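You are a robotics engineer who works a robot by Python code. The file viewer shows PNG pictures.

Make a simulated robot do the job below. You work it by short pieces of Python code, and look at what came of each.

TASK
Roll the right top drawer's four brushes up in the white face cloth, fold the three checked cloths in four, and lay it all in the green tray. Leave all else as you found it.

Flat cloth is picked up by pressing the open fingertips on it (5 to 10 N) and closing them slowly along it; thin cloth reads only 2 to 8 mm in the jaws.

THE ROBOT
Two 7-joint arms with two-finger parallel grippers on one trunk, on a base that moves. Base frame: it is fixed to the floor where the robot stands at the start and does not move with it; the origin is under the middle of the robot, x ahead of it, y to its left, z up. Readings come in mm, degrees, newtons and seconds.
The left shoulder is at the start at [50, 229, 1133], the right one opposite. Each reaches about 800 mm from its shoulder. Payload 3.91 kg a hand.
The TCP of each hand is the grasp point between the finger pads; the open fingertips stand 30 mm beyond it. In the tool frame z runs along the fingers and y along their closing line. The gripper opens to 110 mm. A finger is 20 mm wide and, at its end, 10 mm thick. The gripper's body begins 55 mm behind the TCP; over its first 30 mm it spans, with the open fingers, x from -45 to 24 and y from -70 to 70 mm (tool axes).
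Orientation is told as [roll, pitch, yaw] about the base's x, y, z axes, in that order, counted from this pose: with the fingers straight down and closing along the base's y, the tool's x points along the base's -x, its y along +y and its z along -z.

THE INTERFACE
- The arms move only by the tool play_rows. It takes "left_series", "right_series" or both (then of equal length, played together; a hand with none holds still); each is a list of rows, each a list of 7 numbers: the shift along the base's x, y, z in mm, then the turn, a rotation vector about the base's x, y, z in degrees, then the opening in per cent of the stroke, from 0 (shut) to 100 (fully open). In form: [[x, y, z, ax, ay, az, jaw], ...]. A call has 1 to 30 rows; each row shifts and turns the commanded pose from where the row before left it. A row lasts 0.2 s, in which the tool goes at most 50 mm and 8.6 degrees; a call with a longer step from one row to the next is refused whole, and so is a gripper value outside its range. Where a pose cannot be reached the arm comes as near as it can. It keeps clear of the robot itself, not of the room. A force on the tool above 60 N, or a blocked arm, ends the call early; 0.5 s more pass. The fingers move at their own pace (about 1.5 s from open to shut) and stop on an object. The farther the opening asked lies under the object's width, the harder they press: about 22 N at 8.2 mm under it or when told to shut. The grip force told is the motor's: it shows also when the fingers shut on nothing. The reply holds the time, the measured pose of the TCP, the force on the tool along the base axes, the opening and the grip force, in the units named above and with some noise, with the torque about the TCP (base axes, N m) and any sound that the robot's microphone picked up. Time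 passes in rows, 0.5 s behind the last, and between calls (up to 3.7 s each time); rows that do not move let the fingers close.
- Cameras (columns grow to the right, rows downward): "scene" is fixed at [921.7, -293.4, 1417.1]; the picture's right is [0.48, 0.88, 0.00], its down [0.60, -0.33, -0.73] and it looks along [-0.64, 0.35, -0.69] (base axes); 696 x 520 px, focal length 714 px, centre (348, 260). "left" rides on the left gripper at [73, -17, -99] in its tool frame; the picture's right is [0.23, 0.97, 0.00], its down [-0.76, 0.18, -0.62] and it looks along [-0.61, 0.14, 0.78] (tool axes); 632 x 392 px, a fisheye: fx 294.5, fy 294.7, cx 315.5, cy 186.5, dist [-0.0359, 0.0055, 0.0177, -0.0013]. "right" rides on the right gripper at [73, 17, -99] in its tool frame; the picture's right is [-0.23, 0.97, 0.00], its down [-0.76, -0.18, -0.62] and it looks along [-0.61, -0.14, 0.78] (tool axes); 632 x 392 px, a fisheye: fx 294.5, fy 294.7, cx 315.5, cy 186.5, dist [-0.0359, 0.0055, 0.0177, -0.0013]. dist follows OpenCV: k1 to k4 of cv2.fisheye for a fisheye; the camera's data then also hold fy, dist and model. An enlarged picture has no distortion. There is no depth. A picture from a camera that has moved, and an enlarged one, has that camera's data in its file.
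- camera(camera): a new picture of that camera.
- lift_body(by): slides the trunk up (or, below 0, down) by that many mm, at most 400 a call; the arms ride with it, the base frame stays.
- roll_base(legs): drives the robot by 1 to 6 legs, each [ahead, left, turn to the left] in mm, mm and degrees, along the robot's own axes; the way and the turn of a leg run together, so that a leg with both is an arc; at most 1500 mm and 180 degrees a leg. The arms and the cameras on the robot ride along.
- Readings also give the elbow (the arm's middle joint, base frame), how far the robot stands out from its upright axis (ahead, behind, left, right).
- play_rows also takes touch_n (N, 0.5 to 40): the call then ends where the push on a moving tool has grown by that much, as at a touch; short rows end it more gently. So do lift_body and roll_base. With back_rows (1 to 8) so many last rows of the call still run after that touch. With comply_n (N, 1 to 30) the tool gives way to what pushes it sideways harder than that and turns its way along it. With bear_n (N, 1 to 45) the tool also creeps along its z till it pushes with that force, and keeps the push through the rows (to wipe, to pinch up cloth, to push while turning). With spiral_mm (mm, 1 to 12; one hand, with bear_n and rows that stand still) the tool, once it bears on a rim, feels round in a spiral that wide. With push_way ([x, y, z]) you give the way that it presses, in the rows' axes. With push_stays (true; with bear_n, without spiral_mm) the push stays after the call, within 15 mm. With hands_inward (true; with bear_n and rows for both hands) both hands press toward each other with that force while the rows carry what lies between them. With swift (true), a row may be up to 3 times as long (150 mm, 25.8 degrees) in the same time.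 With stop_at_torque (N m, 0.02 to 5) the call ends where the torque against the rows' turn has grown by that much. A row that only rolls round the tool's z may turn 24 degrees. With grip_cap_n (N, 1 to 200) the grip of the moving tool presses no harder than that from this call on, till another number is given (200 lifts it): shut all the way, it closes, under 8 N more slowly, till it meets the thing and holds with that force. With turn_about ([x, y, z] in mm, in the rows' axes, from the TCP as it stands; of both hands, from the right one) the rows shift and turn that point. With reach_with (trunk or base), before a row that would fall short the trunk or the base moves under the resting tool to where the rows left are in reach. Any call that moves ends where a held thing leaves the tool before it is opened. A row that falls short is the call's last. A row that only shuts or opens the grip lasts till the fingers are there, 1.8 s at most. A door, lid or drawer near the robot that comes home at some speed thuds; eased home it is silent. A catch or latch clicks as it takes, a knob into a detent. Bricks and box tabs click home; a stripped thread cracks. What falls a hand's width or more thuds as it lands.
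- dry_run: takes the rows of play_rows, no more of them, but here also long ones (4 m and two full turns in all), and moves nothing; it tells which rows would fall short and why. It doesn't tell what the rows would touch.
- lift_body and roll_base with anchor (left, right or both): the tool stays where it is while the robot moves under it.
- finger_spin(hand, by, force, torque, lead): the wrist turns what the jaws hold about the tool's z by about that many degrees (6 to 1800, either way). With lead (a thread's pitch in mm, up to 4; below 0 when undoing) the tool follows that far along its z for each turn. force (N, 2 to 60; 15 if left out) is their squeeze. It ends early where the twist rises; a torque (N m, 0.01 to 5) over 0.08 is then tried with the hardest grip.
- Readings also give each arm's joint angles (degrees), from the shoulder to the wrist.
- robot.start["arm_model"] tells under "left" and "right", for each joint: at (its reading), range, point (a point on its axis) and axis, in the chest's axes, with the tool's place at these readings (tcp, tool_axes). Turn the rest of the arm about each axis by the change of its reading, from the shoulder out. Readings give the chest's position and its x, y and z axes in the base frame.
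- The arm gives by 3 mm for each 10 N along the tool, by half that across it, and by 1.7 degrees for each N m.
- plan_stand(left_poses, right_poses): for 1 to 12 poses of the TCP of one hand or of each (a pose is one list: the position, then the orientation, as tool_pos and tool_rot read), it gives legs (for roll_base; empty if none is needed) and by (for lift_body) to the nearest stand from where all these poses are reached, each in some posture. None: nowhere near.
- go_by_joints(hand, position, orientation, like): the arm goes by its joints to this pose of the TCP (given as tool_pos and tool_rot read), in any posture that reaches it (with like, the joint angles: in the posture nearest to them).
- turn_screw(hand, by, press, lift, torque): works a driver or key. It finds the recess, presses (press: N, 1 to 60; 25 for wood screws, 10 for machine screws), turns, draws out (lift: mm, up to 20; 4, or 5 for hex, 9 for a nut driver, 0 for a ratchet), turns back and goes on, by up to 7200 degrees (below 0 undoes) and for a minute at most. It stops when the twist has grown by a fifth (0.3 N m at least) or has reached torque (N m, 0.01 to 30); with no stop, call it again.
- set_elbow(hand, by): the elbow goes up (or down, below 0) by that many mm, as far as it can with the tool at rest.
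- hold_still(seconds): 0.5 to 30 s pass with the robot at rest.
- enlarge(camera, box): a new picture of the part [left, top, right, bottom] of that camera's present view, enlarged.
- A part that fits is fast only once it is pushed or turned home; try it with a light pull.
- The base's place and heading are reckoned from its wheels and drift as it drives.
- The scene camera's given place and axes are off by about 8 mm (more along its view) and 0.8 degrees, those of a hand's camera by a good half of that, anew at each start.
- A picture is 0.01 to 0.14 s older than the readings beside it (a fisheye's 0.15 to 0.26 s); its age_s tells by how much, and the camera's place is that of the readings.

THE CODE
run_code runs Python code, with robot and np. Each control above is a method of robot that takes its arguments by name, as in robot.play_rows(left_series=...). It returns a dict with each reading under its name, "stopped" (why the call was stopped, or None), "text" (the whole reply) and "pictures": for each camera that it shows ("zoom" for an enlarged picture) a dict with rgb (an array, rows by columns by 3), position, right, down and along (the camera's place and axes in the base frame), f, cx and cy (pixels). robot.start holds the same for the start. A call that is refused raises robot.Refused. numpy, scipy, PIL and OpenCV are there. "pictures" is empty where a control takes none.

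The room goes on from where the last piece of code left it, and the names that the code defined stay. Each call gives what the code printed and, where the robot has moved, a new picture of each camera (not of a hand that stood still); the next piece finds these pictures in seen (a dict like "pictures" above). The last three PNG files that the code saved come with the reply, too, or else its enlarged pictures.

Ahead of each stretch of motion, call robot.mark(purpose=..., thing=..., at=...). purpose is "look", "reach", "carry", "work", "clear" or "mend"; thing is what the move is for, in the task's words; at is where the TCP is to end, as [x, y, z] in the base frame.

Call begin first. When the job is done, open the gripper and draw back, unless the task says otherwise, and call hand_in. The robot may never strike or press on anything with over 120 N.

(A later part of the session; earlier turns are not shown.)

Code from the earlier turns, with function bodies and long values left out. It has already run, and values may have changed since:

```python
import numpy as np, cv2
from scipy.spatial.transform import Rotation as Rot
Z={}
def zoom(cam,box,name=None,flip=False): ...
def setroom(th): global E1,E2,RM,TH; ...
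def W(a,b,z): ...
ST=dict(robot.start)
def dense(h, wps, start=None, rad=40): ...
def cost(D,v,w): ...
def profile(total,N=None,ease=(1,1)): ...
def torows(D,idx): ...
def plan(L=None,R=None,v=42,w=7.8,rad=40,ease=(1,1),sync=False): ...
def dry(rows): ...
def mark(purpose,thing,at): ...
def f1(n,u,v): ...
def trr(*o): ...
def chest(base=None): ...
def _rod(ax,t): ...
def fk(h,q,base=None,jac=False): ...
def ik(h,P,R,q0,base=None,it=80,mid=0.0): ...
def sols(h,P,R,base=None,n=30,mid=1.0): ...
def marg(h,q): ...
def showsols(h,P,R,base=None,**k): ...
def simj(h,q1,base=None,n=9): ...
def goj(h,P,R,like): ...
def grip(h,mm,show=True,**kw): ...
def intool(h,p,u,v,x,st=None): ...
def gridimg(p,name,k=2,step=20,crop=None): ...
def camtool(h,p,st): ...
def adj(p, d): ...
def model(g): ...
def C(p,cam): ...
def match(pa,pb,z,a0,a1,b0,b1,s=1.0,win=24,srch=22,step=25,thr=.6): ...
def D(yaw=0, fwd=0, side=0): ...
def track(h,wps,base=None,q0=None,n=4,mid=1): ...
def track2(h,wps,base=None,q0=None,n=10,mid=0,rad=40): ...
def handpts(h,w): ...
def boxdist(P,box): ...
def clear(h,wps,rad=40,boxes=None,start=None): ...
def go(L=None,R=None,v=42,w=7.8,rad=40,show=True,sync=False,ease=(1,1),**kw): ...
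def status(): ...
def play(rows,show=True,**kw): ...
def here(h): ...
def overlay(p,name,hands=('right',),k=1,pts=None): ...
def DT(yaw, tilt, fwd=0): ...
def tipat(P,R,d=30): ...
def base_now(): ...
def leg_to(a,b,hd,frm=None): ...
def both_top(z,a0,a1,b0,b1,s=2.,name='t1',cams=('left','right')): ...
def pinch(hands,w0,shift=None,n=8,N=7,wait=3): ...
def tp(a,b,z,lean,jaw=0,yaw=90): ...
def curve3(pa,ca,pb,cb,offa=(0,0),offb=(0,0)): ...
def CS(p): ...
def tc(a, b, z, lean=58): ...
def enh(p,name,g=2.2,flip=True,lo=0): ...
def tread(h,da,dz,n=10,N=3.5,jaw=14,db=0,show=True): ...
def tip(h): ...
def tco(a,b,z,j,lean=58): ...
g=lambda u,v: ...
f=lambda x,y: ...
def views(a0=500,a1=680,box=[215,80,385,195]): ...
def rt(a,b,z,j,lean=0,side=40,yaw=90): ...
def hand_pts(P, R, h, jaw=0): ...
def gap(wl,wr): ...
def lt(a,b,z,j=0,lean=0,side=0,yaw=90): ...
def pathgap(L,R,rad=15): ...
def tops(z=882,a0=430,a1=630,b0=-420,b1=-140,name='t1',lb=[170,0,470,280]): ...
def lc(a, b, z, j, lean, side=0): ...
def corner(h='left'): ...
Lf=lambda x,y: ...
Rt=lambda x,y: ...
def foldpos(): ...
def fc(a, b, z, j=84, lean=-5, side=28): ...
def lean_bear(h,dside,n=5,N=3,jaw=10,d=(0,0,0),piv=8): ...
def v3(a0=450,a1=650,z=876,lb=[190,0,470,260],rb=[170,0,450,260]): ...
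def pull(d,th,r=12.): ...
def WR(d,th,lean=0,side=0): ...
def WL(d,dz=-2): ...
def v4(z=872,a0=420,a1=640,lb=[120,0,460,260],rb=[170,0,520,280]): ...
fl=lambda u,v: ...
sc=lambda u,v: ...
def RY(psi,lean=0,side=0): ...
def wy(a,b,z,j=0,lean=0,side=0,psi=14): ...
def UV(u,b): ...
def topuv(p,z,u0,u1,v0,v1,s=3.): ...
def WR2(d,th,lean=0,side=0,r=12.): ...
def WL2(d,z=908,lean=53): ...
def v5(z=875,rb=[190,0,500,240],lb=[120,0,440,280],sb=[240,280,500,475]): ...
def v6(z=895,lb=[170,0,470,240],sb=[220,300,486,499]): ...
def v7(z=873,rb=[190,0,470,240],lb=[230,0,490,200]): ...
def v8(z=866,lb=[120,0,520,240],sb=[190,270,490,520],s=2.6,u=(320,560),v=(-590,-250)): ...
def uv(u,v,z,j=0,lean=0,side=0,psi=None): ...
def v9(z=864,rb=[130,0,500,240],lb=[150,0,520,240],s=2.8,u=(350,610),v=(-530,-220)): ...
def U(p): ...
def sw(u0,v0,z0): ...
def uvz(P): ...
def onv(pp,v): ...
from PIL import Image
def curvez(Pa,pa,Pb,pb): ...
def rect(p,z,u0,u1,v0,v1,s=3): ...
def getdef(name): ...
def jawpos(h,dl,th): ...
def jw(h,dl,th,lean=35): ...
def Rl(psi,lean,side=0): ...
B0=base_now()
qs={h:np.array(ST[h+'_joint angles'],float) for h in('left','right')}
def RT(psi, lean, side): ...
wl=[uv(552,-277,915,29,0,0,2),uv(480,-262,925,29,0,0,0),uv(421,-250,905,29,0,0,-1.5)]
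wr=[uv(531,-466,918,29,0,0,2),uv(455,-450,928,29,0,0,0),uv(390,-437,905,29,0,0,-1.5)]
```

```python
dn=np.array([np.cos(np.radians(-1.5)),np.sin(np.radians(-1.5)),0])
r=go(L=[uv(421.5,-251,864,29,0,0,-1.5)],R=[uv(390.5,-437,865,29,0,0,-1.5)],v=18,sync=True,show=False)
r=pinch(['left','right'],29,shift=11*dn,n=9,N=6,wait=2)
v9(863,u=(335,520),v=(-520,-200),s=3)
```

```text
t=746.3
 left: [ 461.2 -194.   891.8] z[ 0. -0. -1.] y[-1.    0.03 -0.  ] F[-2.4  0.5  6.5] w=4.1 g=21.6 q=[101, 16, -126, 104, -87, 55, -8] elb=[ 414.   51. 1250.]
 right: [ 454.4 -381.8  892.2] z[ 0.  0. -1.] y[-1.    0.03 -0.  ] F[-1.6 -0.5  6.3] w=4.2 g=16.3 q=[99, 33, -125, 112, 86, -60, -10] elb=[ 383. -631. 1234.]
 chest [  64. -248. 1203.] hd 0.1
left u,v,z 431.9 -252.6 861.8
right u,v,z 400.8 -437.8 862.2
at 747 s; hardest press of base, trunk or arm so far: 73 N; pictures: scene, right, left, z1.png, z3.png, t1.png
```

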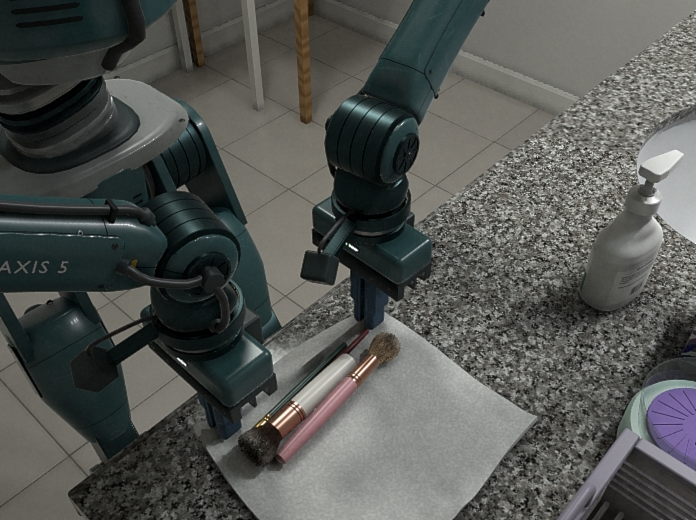

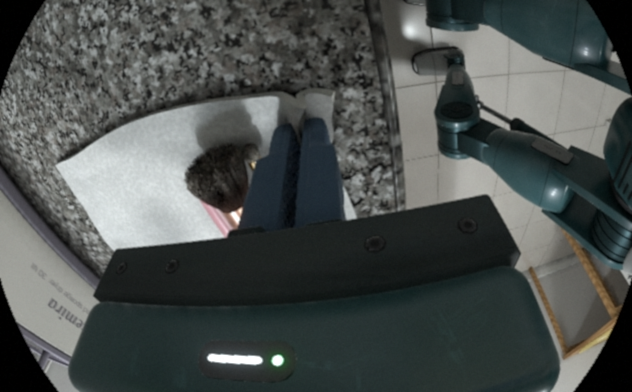

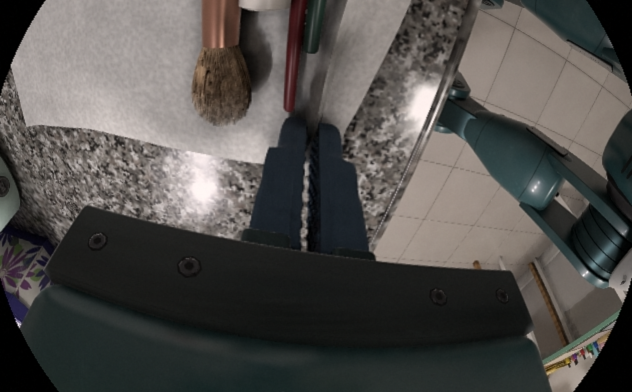

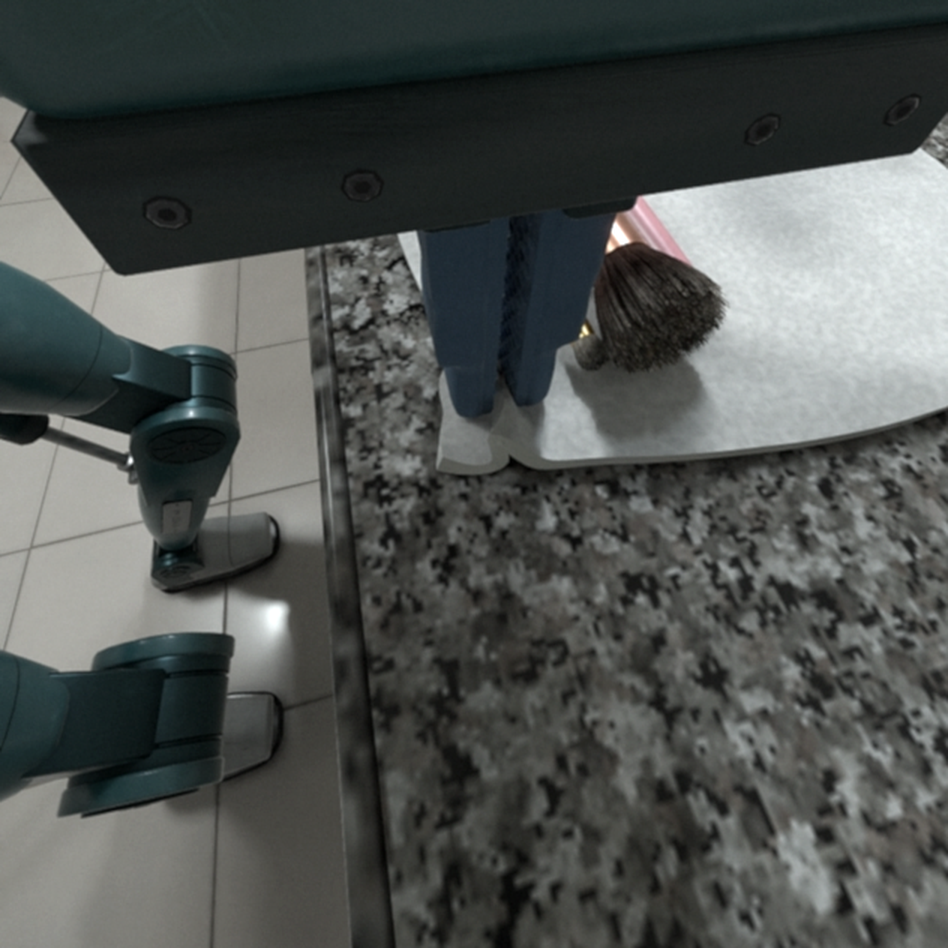

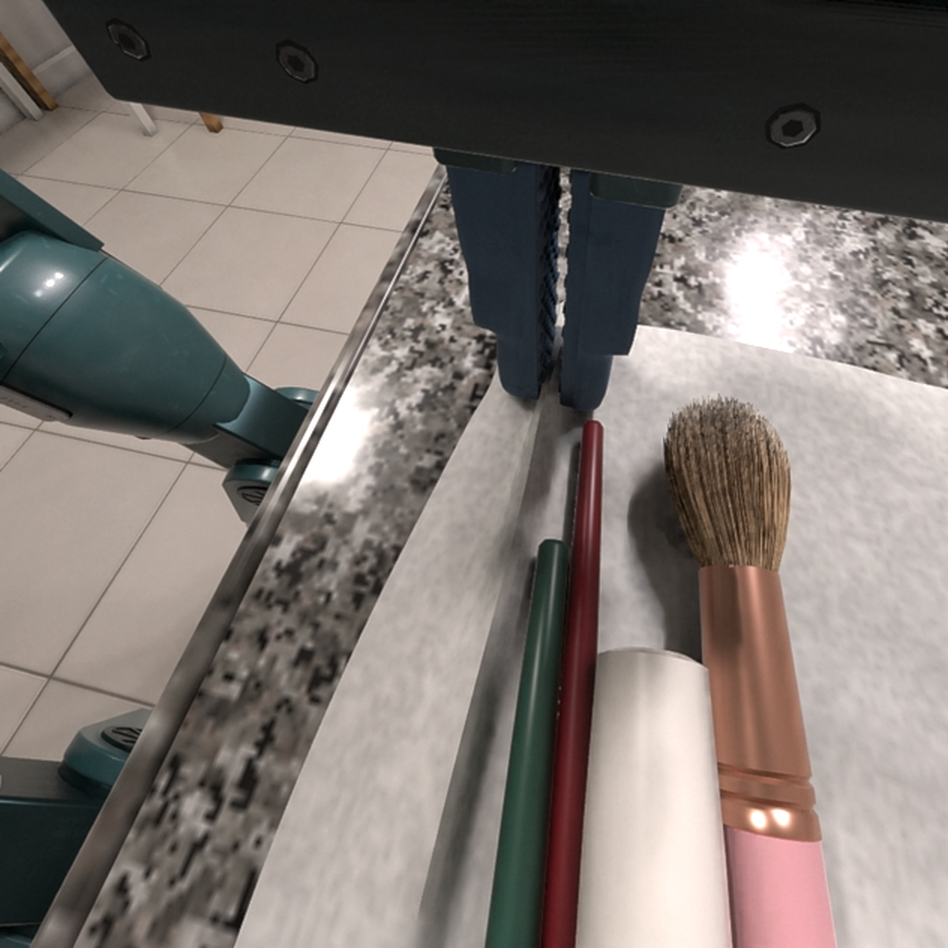

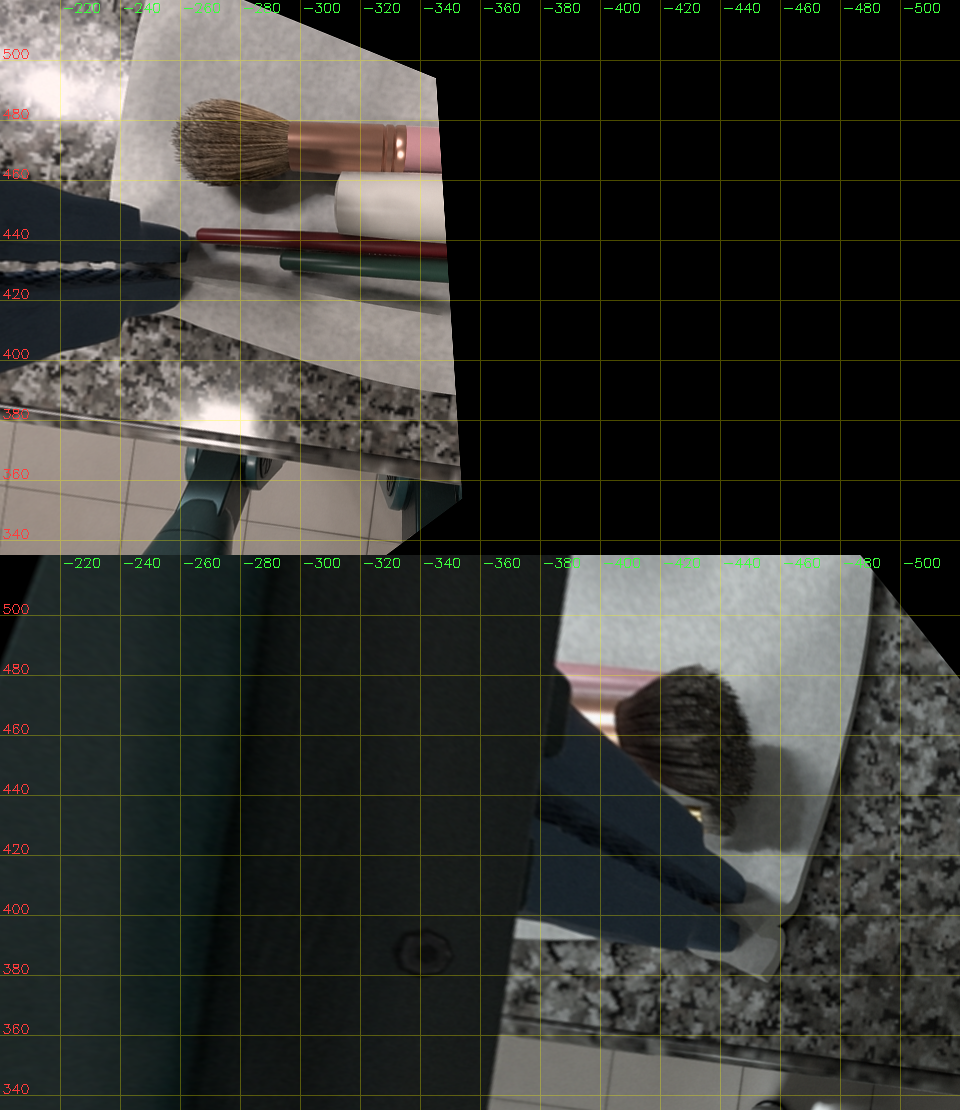

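```python
wl=[uv(438,-252,880,0,0,0,-1.5),uv(451,-253.5,896,0,0,0,-1.5),uv(467,-257,898,0,10,0,-1.5)]
wr=[uv(407,-438,880,0,0,0,-1.5),uv(420,-440,896,0,0,0,-1.5),uv(436,-443,898,0,10,0,-1.5)]
mark('work','face cloth: fold the near edge over the brushes',wr[-1][0])
r=go(L=wl,R=wr,v=7,w=4,rad=10,sync=True)
v9(870,u=(380,560),v=(-520,-200),s=3)
```

```text
t=749.3
 left: [ 492.5 -193.5  925.3] z[ 0.17 -0.   -0.99] y[-0.99  0.02 -0.17] F[-1.2 -0.4  0.1] w=3.9 g=22.4 q=[106, 16, -126, 106, -94, 55, -2] elb=[ 407.   54. 1277.]
 right: [ 486.4 -382.2  924.9] z[ 0.17 -0.   -0.99] y[-0.99  0.03 -0.17] F[0.  0.6 0.1] w=4.1 g=16.3 q=[104, 34, -124, 115, 79, -60, -6] elb=[ 377. -634. 1257.]
 chest [  65. -248. 1204.] hd 0.1
left u,v,z 468.0 -256.9 895.7
right u,v,z 437.3 -443.1 895.3
at 750 s; hardest press of base, trunk or arm so far: 73 N; pictures: scene, right, left, z1.png, z3.png, t1.png
```

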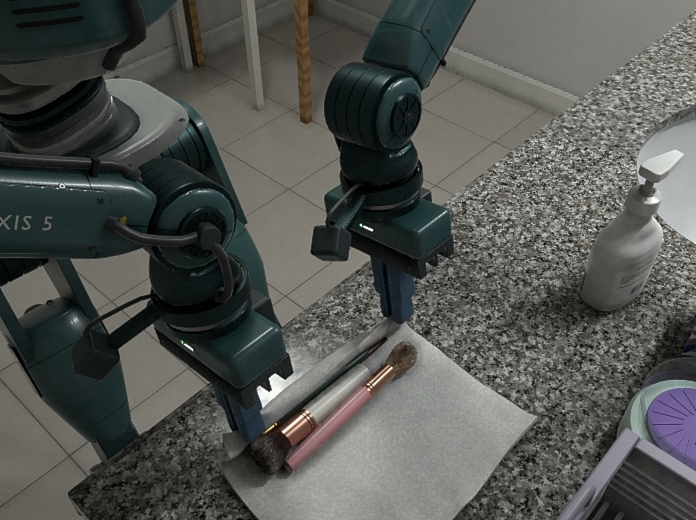

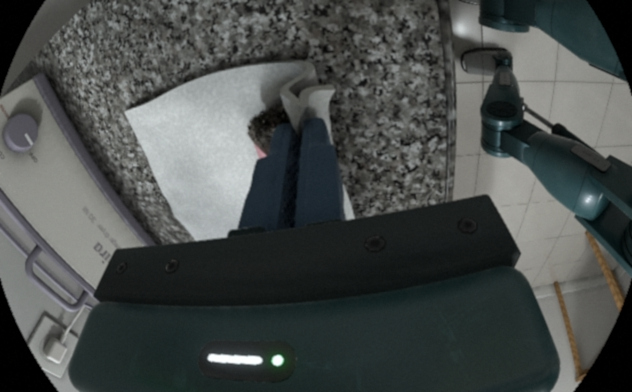

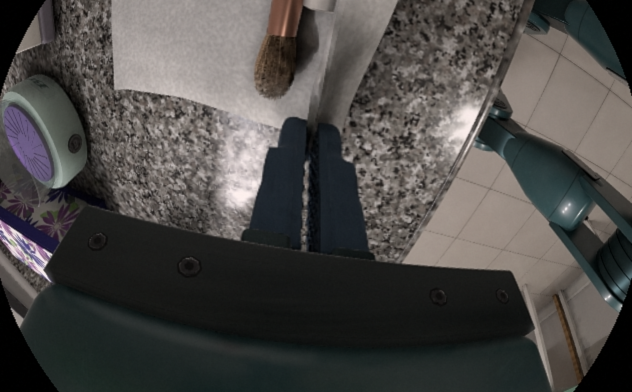

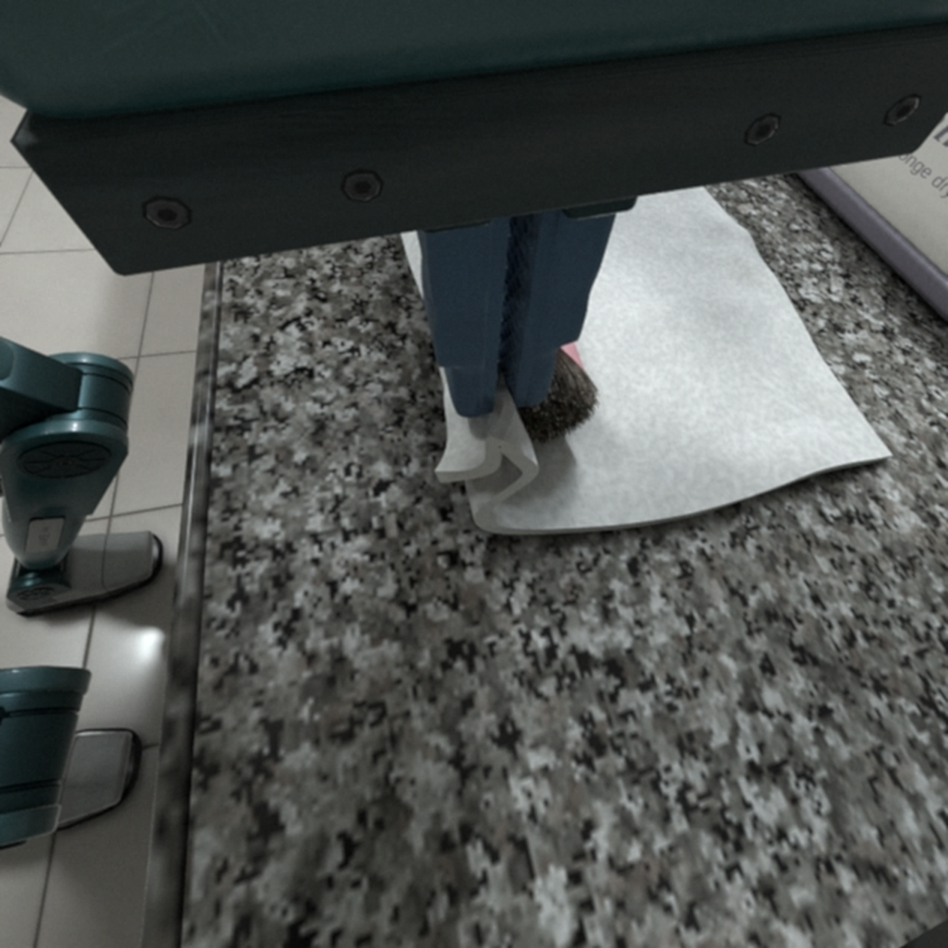

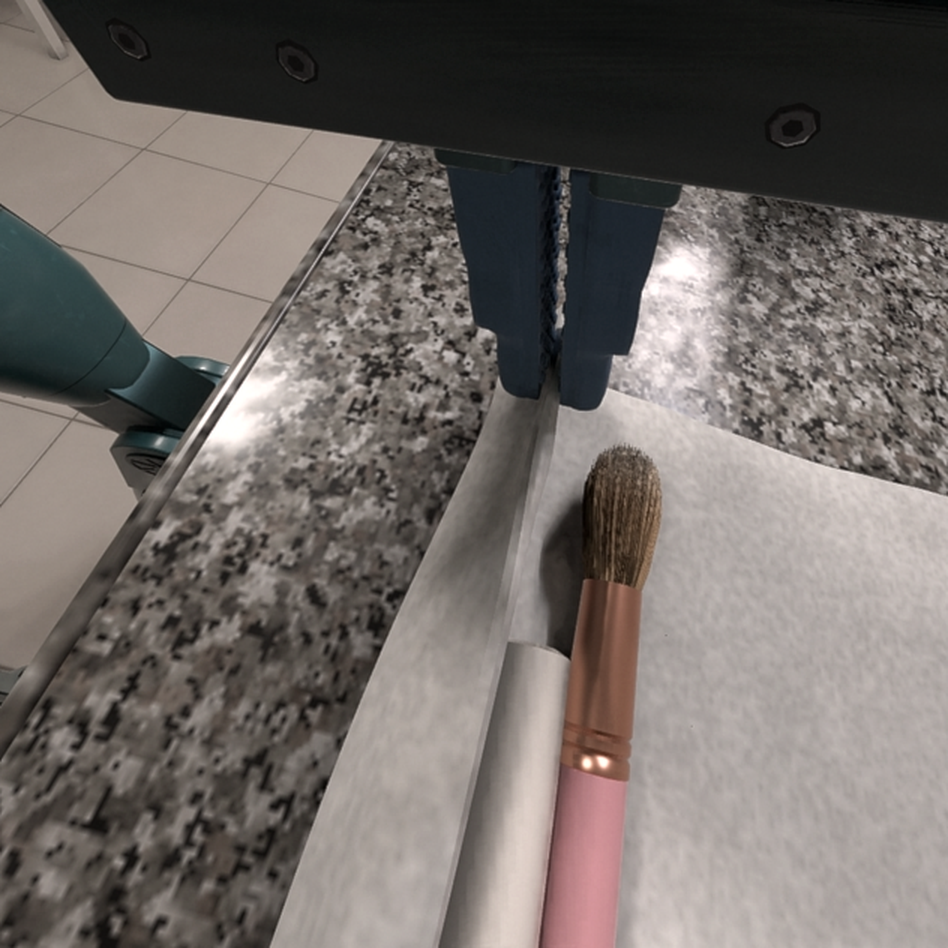

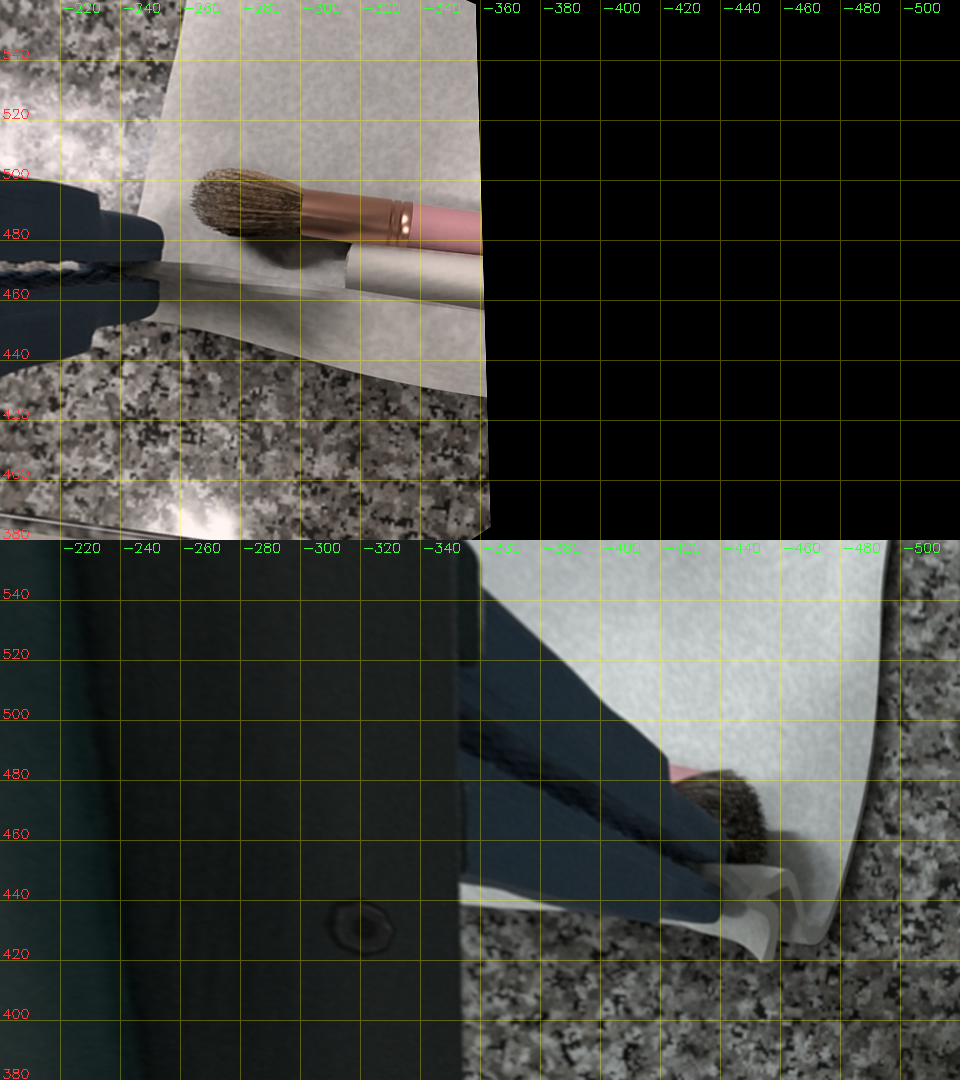

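```python
wl=[uv(483,-259,913,0,12,0,-1.5)]
wr=[uv(440,-443.5,902,0,12,0,-1.5)]
r=go(L=wl,R=wr,v=6,w=4,rad=10,sync=True)
v9(874,u=(400,560),v=(-520,-200),s=3)
zoom('scene',[190,280,470,520],'s1')
```

```text
t=751.0
 left: [ 506.6 -193.4  943. ] z[ 0.2  -0.   -0.98] y[-0.98  0.03 -0.2 ] F[-1.2 -1.4  0. ] w=3.9 g=21.4 q=[108, 17, -125, 106, -93, 56, -4] elb=[ 405.   56. 1286.]
 right: [ 487.5 -382.3  931.7] z[ 0.21 -0.01 -0.98] y[-0.98  0.02 -0.21] F[0.5 1.3 0.2] w=4.1 g=16.3 q=[105, 34, -124, 116, 76, -60, -3] elb=[ 376. -635. 1261.]
 chest [  65. -248. 1204.] hd 0.1
left u,v,z 483.1 -258.8 913.6
right u,v,z 439.6 -443.7 902.4
at 754 s; hardest press of base, trunk or arm so far: 73 N; pictures: scene, right, left, z3.png, t1.png, s1.png
```

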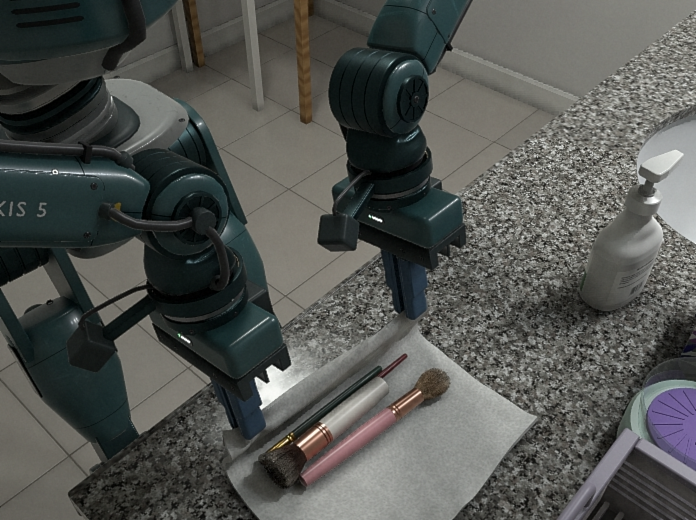

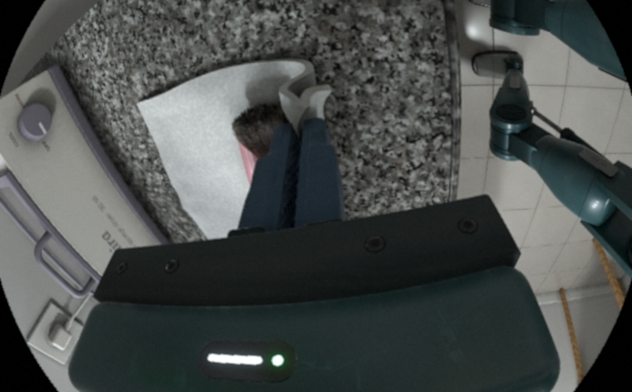

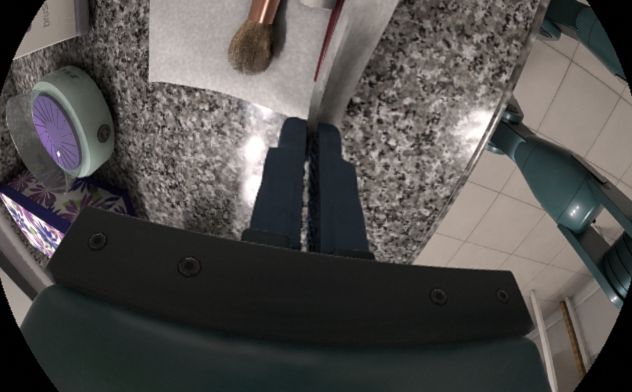

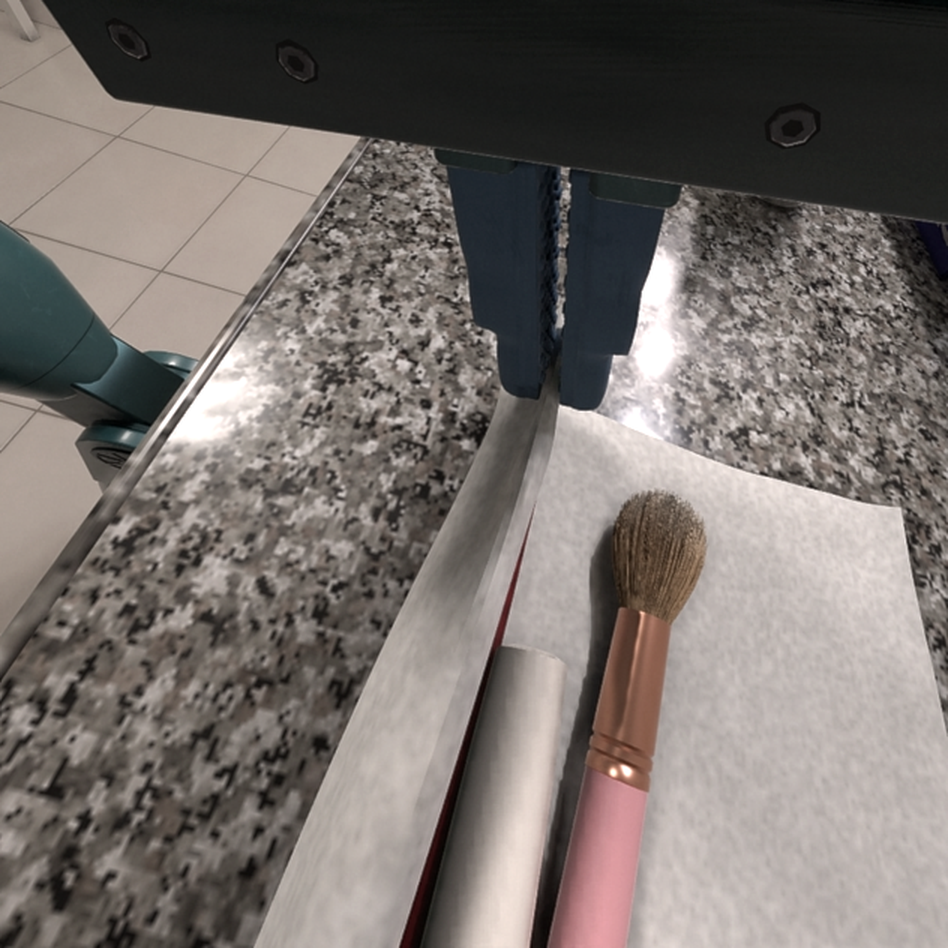

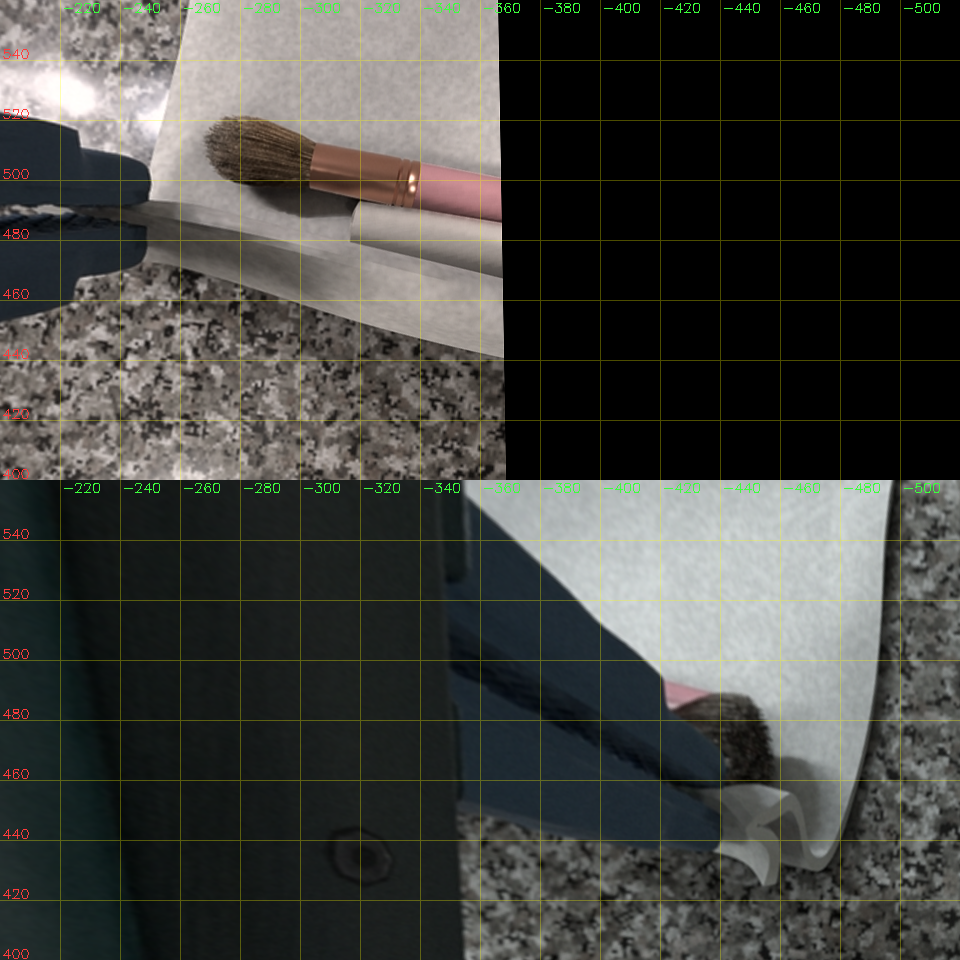

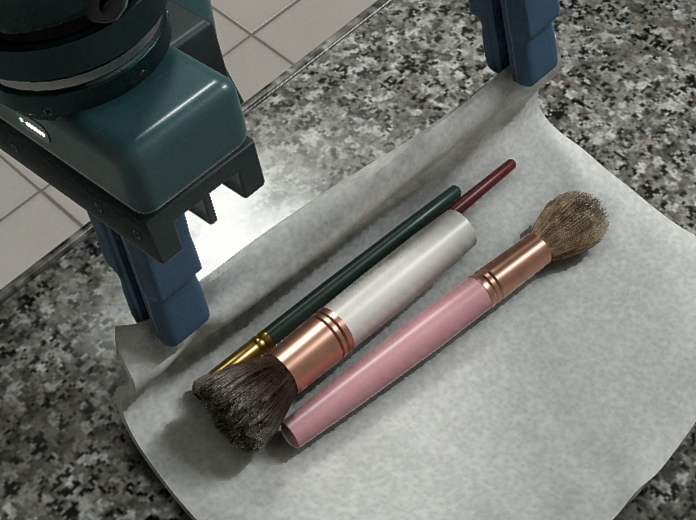

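```python
v9(874,u=(400,580),v=(-520,-200),s=3)
S=robot.camera(camera='scene')['pictures']['scene']
im=topuv(S,872,400,640,-520,-200,3); Image.fromarray(im).save('t2.png')
```

```text
left u,v,z 483.1 -258.8 913.6
right u,v,z 439.6 -443.7 902.4
at 755 s; hardest press of base, trunk or arm so far: 73 N; pictures: z3.png, t1.png, t2.png
```

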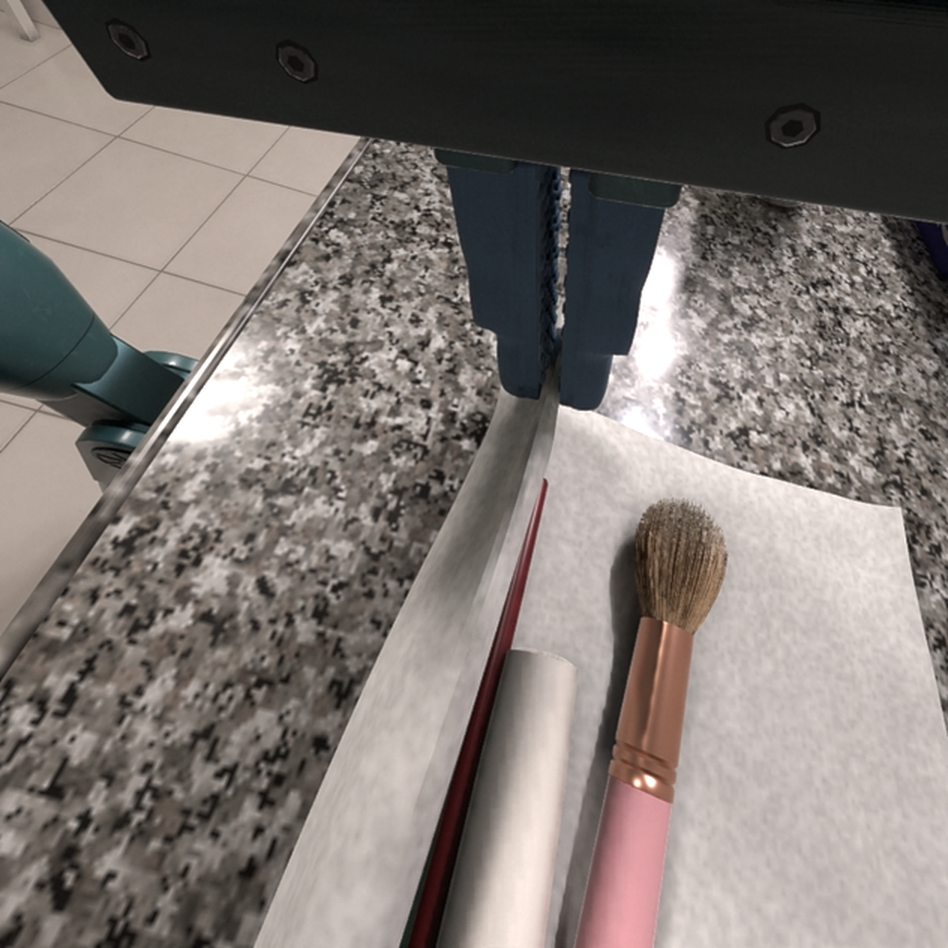

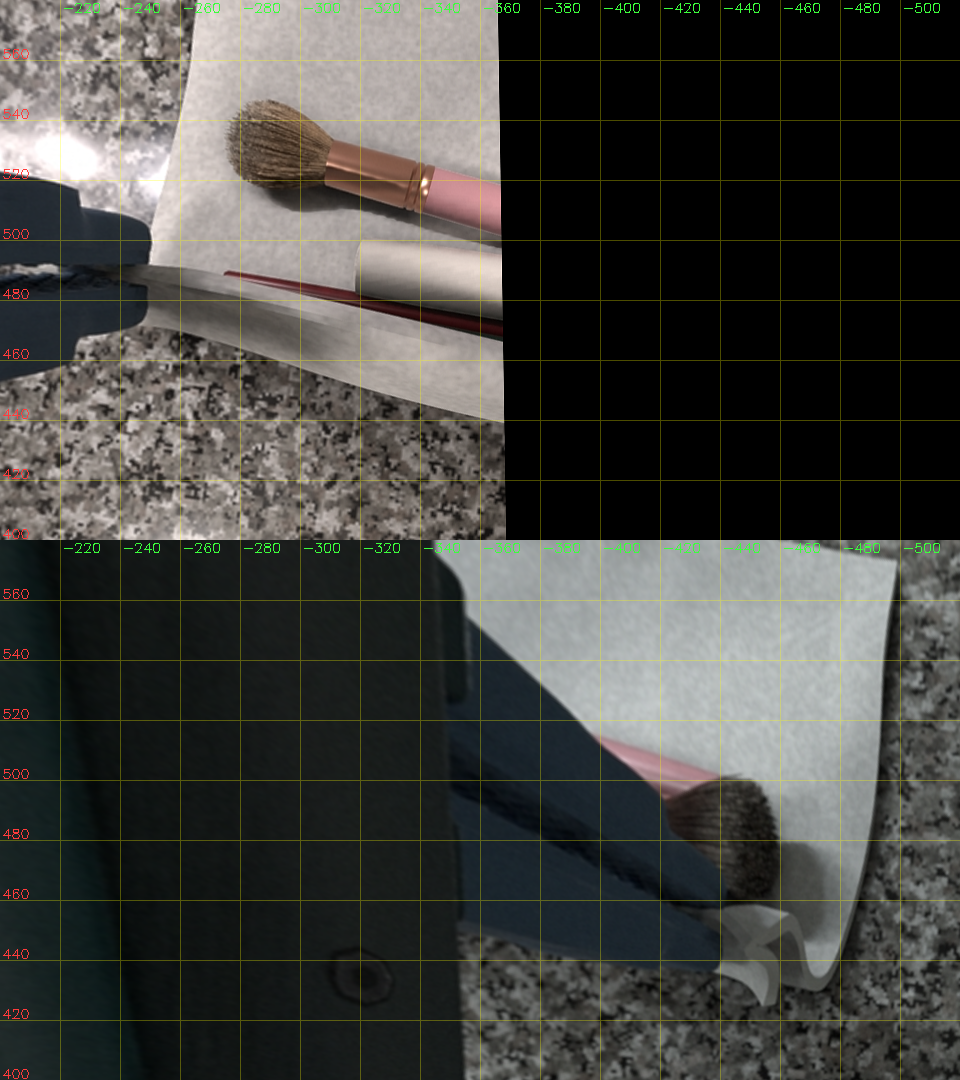

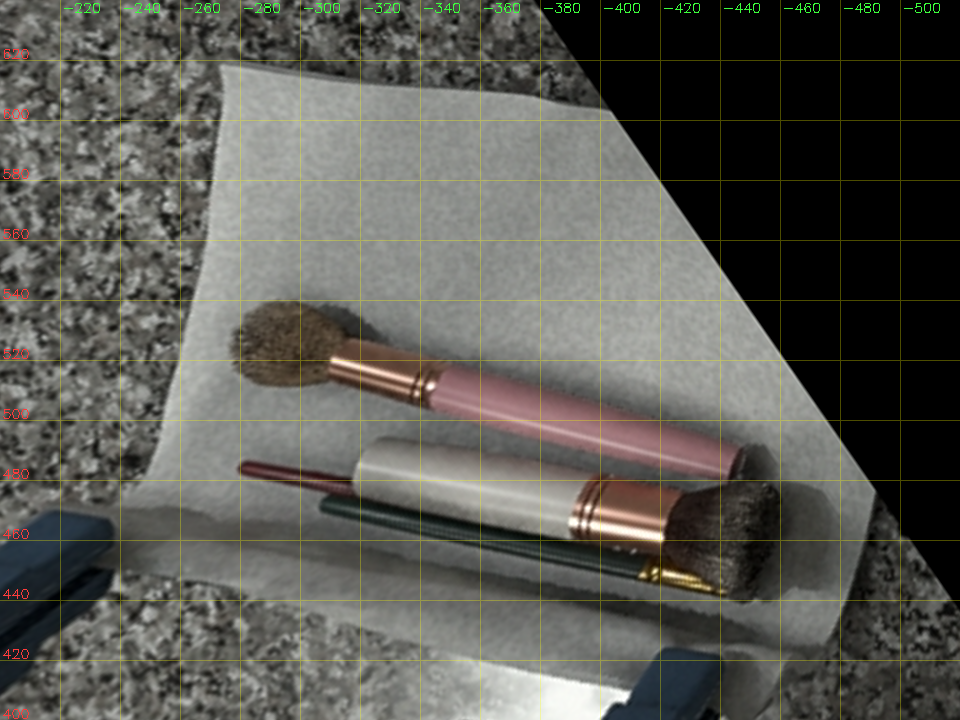

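```python
wl=[uv(492,-261,894,0,15,0,-1.5)]
wr=[uv(455,-446,900,0,15,0,-1.5)]
r=go(L=wl,R=wr,v=8,w=4,rad=10,sync=True,show=False)
n=4
rows={'left_series':[[*map(float,RM@(dn*2+np.array([0,0,0.3]))),0,0,0,(i+1)*18/n/1.1] for i in range(n)],'right_series':[[*map(float,RM@(dn*2+np.array([0,0,0.8]))),0,0,0,(i+1)*18/n/1.1] for i in range(n)]}
r=play(rows,show=False)
wl=[uv(528,-266.5,896,18,15,0,-1.5)]
wr=[uv(491,-451.5,906,18,15,0,-1.5)]
r=go(L=wl,R=wr,v=7,w=4,rad=10,sync=True)
v9(885,u=(400,580),v=(-520,-200),s=3)
zoom('scene',[190,280,470,520],'s1')
```

```text
t=759.3
 left: [ 550.3 -195.5  924.3] z[ 0.26 -0.01 -0.97] y[-0.96  0.03 -0.26] F[-0.8  0.3  0.3] w=18.5 g=0.0 q=[105, 14, -126, 97, -96, 53, -7] elb=[ 412.   44. 1269.]
 right: [ 538.  -382.8  934.4] z[ 0.26 -0.   -0.97] y[-0.97  0.02 -0.26] F[ 0.3 -0.3  0.3] w=17.7 g=0.1 q=[104, 32, -123, 107, 77, -59, -10] elb=[ 382. -627. 1255.]
 chest [  65. -248. 1202.] hd 0.1
left u,v,z 527.9 -266.9 895.3
right u,v,z 491.2 -450.9 905.4
at 759 s; hardest press of base, trunk or arm so far: 73 N; pictures: scene, right, left, z3.png, t1.png, s1.png
```

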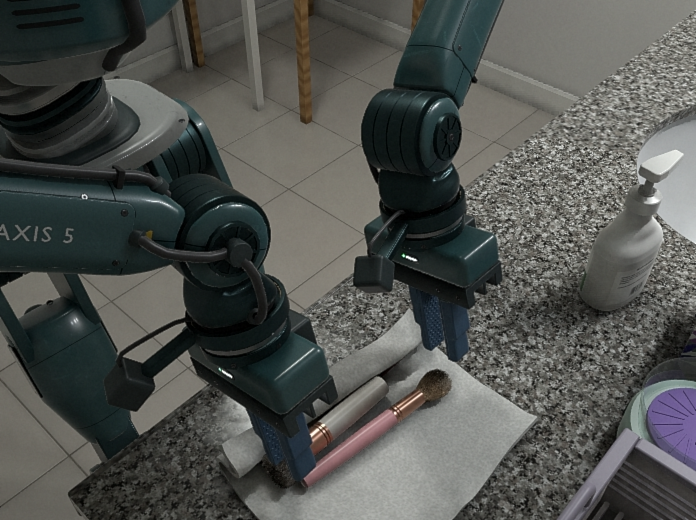

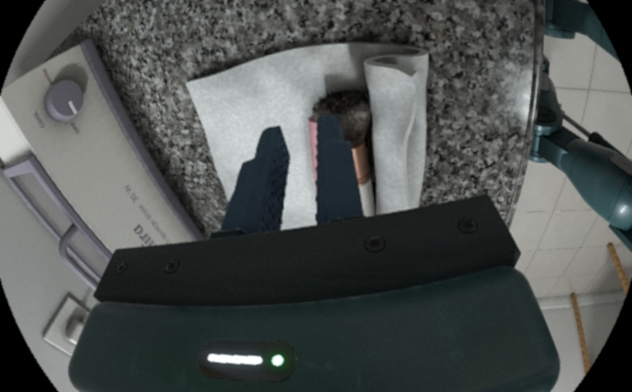

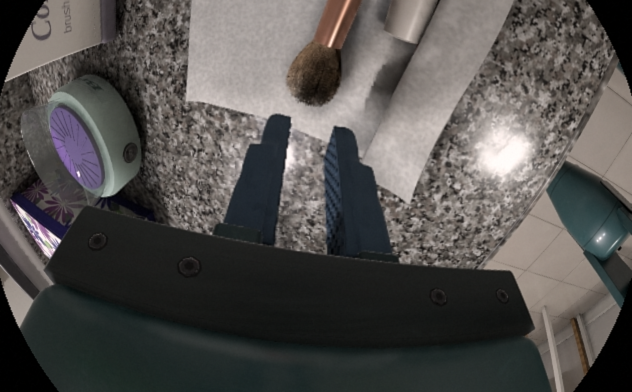

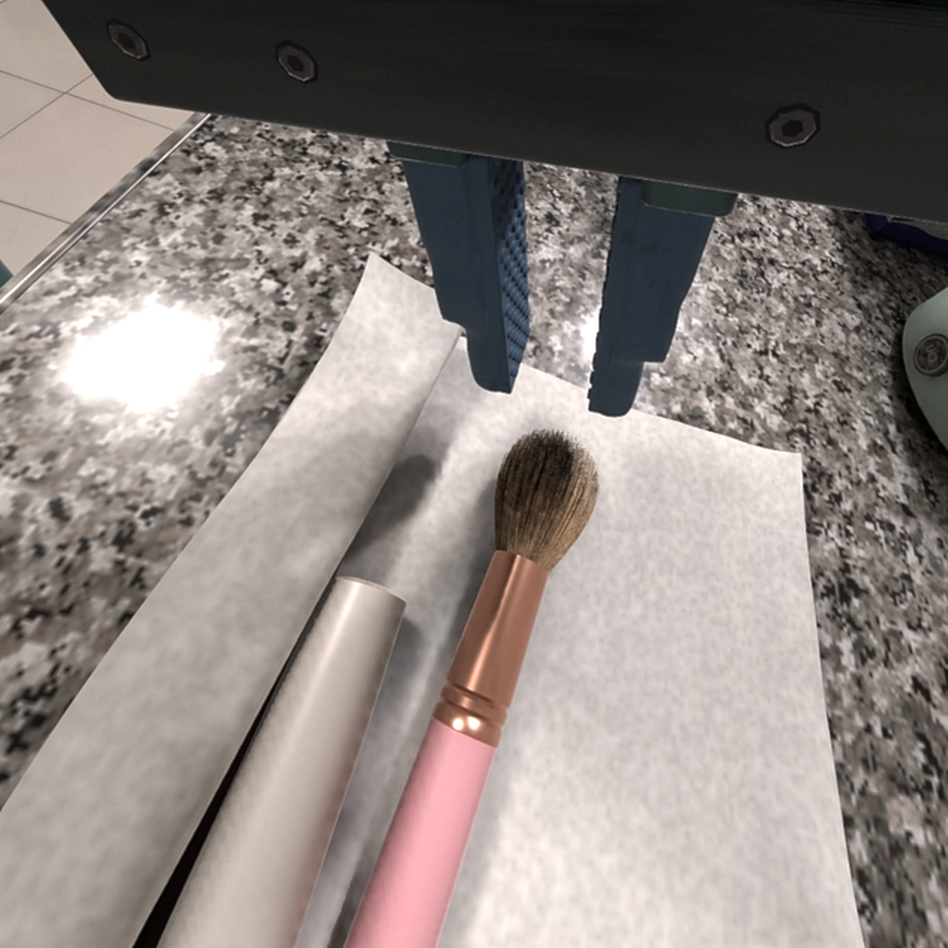

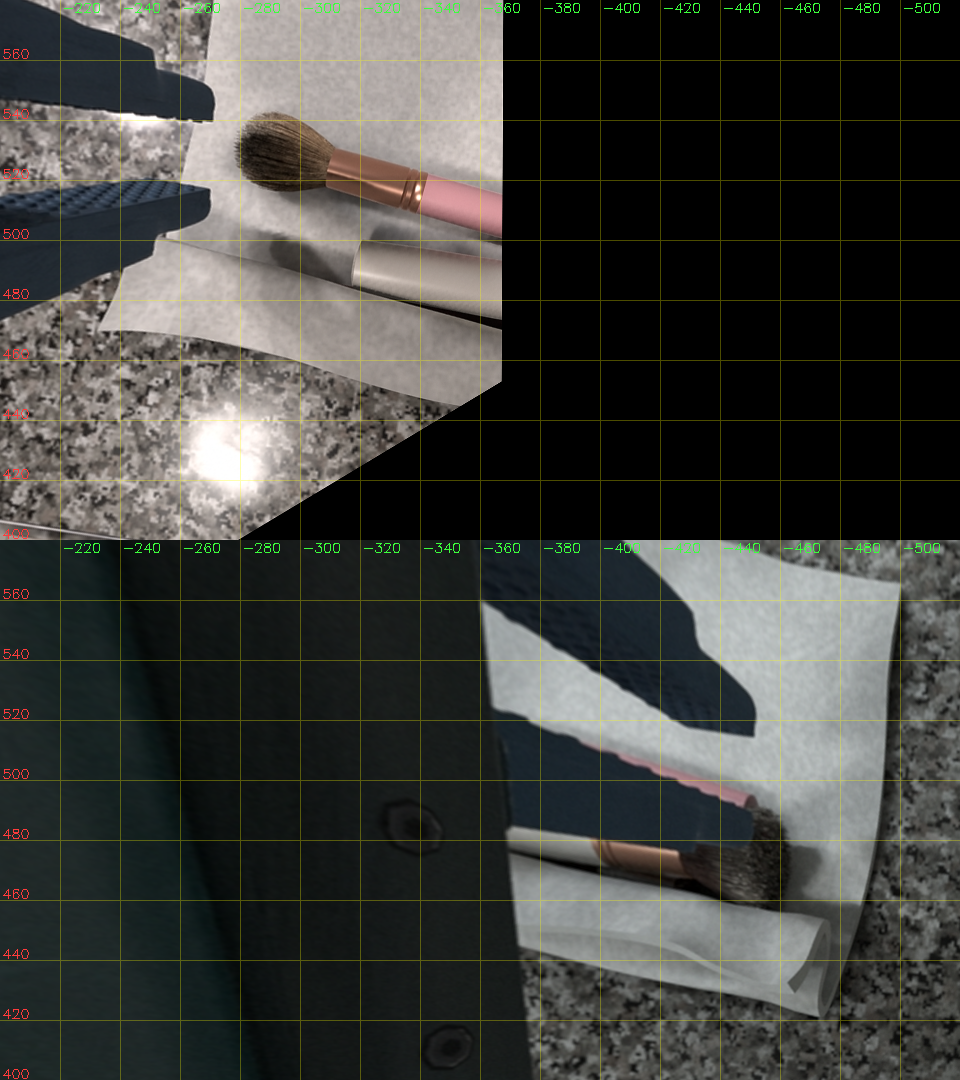

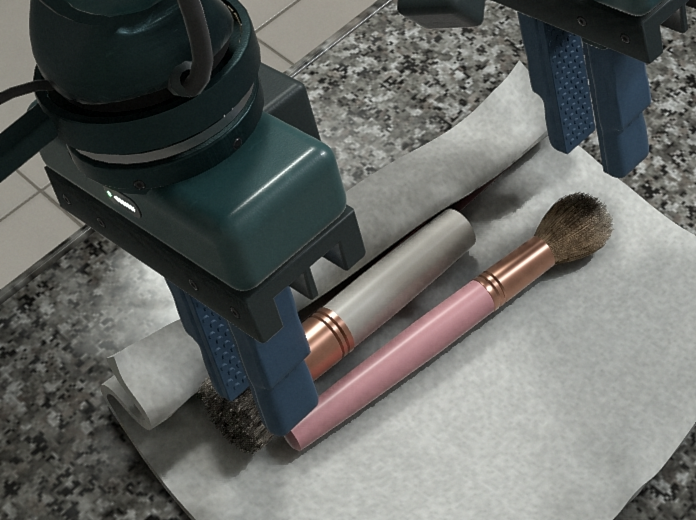

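```python
zoom('right',[300,20,470,170],'z2'); enh(Z['z2'],'z2',0.9,True)
zoom('scene',[205,415,275,490],'s2')
zoom('scene',[370,295,450,365],'s3')
```

```text
at 759 s; hardest press of base, trunk or arm so far: 73 N; pictures: z2.png, s2.png, s3.png
```

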